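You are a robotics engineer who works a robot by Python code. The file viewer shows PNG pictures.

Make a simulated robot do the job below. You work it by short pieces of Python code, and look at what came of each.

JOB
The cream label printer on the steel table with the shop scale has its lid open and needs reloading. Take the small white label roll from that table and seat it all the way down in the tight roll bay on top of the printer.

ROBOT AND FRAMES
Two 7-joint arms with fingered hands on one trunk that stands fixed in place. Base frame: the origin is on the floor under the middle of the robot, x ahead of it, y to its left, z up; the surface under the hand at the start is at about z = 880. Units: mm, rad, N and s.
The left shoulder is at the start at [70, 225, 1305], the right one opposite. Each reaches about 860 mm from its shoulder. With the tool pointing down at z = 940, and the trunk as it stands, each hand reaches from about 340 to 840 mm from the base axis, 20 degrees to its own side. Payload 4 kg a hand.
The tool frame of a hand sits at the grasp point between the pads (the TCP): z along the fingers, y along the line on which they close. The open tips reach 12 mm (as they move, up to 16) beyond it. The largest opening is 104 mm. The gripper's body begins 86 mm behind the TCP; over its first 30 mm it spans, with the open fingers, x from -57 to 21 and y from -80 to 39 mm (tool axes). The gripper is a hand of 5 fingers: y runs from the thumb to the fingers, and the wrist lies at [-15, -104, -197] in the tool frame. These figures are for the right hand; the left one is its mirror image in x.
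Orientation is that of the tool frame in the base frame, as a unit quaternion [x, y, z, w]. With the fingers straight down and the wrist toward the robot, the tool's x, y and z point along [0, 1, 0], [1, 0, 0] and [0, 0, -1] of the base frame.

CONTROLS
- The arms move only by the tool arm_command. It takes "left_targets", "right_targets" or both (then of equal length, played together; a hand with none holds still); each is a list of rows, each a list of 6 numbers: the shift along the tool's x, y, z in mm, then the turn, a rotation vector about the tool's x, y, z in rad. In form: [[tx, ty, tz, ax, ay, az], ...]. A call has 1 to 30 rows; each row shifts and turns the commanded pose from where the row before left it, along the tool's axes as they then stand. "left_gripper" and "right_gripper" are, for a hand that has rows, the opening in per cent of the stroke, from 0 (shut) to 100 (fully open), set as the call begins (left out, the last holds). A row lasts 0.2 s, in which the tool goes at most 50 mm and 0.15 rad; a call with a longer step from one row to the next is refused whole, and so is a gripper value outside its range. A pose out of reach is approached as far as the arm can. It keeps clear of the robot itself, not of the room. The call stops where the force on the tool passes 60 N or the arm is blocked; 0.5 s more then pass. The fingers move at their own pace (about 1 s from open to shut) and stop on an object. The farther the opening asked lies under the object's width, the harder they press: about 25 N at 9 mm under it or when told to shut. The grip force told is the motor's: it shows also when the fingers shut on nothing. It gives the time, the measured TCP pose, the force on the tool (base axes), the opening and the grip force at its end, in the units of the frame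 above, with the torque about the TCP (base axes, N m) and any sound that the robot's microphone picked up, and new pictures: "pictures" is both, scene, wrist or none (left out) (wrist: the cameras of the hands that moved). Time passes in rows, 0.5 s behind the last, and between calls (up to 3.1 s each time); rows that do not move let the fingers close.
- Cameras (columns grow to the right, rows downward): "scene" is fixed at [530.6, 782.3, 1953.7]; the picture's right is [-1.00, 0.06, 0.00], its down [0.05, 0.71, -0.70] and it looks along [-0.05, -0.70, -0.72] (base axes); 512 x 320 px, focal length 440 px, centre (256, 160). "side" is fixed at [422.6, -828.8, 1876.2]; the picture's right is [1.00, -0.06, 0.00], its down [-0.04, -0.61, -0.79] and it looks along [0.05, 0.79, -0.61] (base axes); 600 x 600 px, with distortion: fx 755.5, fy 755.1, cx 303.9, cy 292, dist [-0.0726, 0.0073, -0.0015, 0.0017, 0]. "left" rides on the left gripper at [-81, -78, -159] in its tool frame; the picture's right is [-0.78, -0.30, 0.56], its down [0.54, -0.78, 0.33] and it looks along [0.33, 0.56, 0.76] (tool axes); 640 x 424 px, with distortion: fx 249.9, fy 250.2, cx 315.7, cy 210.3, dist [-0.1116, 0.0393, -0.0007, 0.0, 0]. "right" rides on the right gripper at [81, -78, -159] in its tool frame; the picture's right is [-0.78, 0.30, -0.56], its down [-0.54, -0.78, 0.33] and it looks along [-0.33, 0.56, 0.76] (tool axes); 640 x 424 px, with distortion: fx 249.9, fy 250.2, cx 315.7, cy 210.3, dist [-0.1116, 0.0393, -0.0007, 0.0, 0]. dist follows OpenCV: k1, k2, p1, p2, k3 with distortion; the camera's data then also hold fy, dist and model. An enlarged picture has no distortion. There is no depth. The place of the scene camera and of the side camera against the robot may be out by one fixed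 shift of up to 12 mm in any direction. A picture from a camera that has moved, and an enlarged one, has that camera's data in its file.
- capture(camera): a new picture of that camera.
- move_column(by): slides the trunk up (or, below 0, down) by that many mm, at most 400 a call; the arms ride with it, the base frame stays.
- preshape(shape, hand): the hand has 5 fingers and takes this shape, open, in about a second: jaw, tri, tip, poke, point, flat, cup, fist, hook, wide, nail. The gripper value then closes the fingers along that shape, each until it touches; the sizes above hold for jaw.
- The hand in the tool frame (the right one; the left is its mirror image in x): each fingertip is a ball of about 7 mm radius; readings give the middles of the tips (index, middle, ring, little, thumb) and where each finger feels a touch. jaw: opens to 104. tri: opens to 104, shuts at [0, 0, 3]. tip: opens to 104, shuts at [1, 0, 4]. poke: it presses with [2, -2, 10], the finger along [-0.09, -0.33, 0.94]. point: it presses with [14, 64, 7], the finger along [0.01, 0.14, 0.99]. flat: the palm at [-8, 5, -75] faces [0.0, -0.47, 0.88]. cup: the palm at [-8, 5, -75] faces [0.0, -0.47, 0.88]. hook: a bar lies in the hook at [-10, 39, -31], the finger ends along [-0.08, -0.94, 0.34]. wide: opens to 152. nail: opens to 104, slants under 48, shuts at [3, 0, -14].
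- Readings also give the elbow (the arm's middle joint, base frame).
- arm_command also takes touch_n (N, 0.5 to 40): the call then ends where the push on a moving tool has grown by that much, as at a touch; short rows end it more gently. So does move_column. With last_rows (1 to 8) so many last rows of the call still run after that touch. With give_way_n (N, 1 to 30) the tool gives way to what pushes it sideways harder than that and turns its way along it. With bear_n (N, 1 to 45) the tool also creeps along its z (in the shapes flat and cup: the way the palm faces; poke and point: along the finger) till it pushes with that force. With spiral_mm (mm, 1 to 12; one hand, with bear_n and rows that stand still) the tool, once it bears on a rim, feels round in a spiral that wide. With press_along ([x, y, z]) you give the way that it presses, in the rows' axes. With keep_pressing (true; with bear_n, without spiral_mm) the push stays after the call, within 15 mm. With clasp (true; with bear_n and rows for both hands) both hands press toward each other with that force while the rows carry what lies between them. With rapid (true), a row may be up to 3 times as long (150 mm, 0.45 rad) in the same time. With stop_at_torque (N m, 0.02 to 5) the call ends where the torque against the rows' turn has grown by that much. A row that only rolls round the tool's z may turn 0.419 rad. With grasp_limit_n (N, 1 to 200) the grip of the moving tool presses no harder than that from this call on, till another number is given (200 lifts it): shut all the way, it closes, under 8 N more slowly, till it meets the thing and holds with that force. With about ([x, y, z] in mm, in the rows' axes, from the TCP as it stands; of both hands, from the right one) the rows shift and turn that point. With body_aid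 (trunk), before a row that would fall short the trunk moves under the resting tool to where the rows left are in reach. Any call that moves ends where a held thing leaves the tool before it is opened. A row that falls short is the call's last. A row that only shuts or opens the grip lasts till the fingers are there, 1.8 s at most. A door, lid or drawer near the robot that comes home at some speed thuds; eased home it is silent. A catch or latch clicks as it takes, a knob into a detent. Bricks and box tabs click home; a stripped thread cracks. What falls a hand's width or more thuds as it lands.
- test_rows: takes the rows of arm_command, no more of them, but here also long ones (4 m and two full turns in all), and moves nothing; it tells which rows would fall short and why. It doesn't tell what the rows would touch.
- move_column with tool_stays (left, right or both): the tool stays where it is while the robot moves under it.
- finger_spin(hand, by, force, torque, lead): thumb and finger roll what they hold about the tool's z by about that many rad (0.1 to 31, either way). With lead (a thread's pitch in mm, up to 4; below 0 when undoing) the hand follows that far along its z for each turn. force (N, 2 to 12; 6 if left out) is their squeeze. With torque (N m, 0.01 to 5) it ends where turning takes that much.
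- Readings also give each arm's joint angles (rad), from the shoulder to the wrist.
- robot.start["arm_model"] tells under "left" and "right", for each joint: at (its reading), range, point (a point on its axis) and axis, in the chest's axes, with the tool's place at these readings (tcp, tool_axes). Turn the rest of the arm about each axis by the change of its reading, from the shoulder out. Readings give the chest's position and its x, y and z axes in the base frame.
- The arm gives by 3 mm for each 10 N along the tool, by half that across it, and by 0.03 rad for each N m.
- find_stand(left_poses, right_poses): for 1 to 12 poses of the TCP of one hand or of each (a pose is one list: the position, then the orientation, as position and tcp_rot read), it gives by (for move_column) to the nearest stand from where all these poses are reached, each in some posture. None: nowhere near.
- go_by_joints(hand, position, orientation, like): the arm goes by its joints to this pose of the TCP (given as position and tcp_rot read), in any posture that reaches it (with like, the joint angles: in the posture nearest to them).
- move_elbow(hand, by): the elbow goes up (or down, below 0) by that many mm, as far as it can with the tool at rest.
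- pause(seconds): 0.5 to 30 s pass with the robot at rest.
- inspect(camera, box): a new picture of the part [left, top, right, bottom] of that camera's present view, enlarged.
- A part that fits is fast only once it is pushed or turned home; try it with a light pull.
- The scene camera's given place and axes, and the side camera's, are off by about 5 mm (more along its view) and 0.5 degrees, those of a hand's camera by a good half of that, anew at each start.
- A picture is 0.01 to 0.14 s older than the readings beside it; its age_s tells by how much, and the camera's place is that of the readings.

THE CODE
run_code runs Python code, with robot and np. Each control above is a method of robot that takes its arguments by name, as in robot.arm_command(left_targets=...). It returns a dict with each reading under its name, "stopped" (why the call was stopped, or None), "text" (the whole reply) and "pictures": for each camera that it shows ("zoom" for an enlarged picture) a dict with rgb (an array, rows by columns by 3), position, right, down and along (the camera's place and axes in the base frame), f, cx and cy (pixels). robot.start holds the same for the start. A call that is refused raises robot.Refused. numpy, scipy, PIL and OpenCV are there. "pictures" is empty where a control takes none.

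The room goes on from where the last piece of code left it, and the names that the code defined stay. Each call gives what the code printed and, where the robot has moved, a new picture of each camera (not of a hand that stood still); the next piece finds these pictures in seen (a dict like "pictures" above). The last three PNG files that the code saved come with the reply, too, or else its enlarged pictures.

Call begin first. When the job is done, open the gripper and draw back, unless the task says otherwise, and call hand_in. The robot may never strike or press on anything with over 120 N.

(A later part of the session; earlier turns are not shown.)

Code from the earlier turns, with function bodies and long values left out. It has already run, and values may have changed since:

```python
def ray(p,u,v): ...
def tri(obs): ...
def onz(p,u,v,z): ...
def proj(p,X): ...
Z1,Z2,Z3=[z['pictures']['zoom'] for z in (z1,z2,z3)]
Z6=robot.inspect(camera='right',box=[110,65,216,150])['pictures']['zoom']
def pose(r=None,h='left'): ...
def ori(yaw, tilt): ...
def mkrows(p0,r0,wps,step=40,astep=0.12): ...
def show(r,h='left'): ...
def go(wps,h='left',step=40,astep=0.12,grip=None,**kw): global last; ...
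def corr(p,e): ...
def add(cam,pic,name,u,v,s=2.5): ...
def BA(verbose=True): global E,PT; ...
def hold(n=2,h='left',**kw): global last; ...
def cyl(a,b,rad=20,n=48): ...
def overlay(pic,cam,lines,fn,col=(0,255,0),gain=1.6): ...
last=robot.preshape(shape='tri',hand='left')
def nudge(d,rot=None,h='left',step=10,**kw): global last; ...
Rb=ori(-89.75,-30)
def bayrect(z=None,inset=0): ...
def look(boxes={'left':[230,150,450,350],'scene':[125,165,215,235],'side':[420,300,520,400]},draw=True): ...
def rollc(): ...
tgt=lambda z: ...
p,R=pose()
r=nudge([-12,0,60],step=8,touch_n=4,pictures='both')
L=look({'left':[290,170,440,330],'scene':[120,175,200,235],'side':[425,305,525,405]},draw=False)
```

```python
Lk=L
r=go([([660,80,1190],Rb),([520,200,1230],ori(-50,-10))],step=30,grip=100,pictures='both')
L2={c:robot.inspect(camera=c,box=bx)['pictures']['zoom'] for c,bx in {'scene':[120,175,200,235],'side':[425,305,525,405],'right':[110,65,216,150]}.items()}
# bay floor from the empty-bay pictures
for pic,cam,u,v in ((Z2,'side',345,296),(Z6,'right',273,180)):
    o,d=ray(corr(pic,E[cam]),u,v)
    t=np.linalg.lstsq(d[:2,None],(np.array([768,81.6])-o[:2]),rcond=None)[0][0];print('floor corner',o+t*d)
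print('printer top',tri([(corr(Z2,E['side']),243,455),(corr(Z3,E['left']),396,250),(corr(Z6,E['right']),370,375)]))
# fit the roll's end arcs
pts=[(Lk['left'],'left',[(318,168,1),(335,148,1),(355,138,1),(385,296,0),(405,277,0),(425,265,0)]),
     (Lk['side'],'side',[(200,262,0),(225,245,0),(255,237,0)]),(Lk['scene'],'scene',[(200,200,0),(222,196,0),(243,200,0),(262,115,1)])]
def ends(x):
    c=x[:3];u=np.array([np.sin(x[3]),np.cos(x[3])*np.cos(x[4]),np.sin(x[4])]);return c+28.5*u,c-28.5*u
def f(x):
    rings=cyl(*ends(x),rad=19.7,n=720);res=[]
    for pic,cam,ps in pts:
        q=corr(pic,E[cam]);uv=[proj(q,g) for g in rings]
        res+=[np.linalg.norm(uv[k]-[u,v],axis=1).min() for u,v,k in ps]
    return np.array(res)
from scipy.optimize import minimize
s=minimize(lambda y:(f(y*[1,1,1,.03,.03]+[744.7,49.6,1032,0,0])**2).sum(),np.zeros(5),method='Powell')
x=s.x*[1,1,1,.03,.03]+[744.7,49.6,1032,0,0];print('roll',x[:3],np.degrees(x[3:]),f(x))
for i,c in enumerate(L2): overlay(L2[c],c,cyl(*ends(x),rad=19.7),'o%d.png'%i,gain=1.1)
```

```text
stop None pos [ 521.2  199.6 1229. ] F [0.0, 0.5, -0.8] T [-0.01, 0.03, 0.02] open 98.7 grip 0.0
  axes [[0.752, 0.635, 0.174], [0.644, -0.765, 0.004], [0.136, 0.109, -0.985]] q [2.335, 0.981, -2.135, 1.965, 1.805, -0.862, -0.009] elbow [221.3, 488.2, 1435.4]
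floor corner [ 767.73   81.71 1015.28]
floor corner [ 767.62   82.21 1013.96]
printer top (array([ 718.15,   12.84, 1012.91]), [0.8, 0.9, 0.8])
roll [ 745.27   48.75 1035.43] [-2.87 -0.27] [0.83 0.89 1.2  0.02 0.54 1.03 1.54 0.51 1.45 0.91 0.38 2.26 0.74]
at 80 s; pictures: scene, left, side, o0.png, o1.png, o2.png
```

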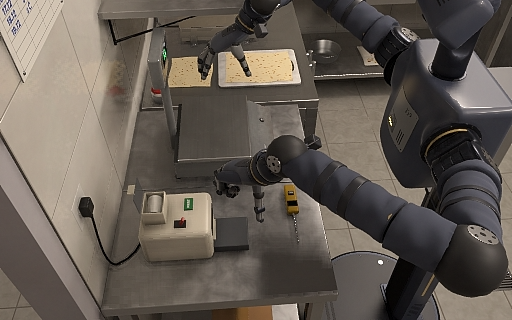

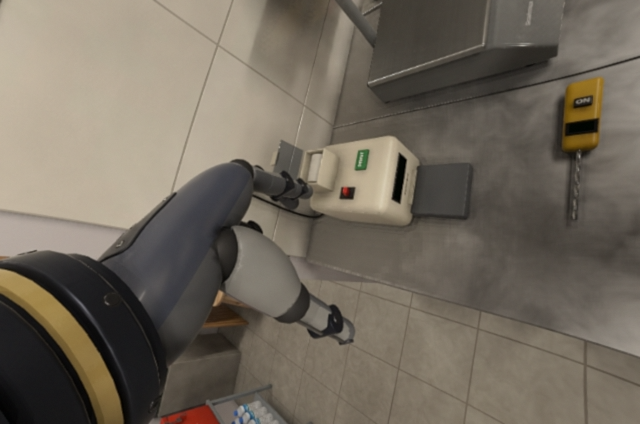

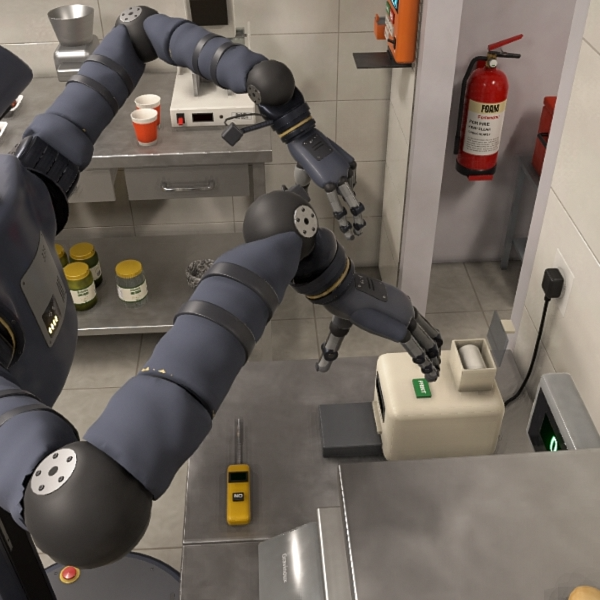

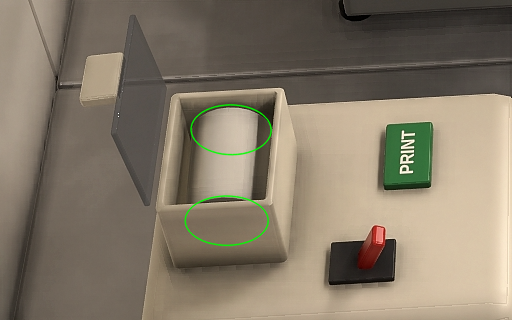

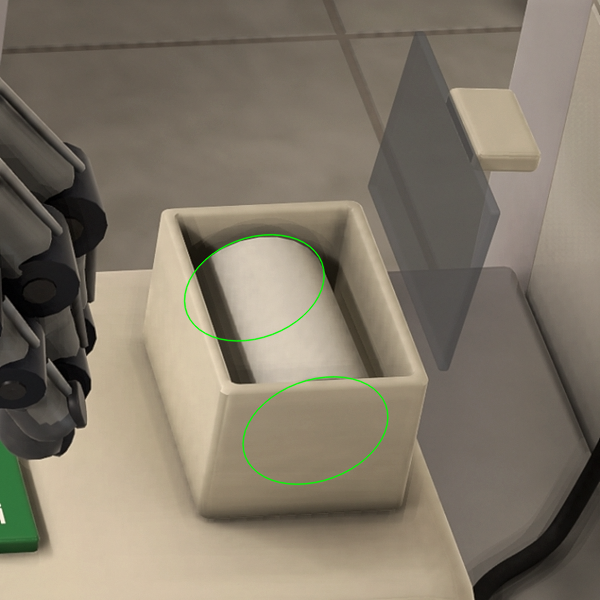

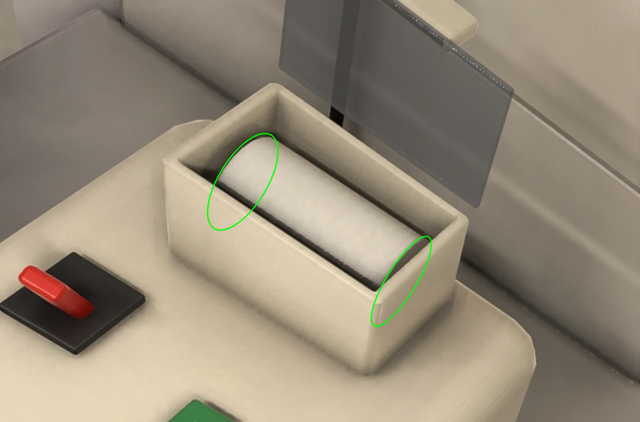

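Request:
hand_in()

```text
Handed in.
```

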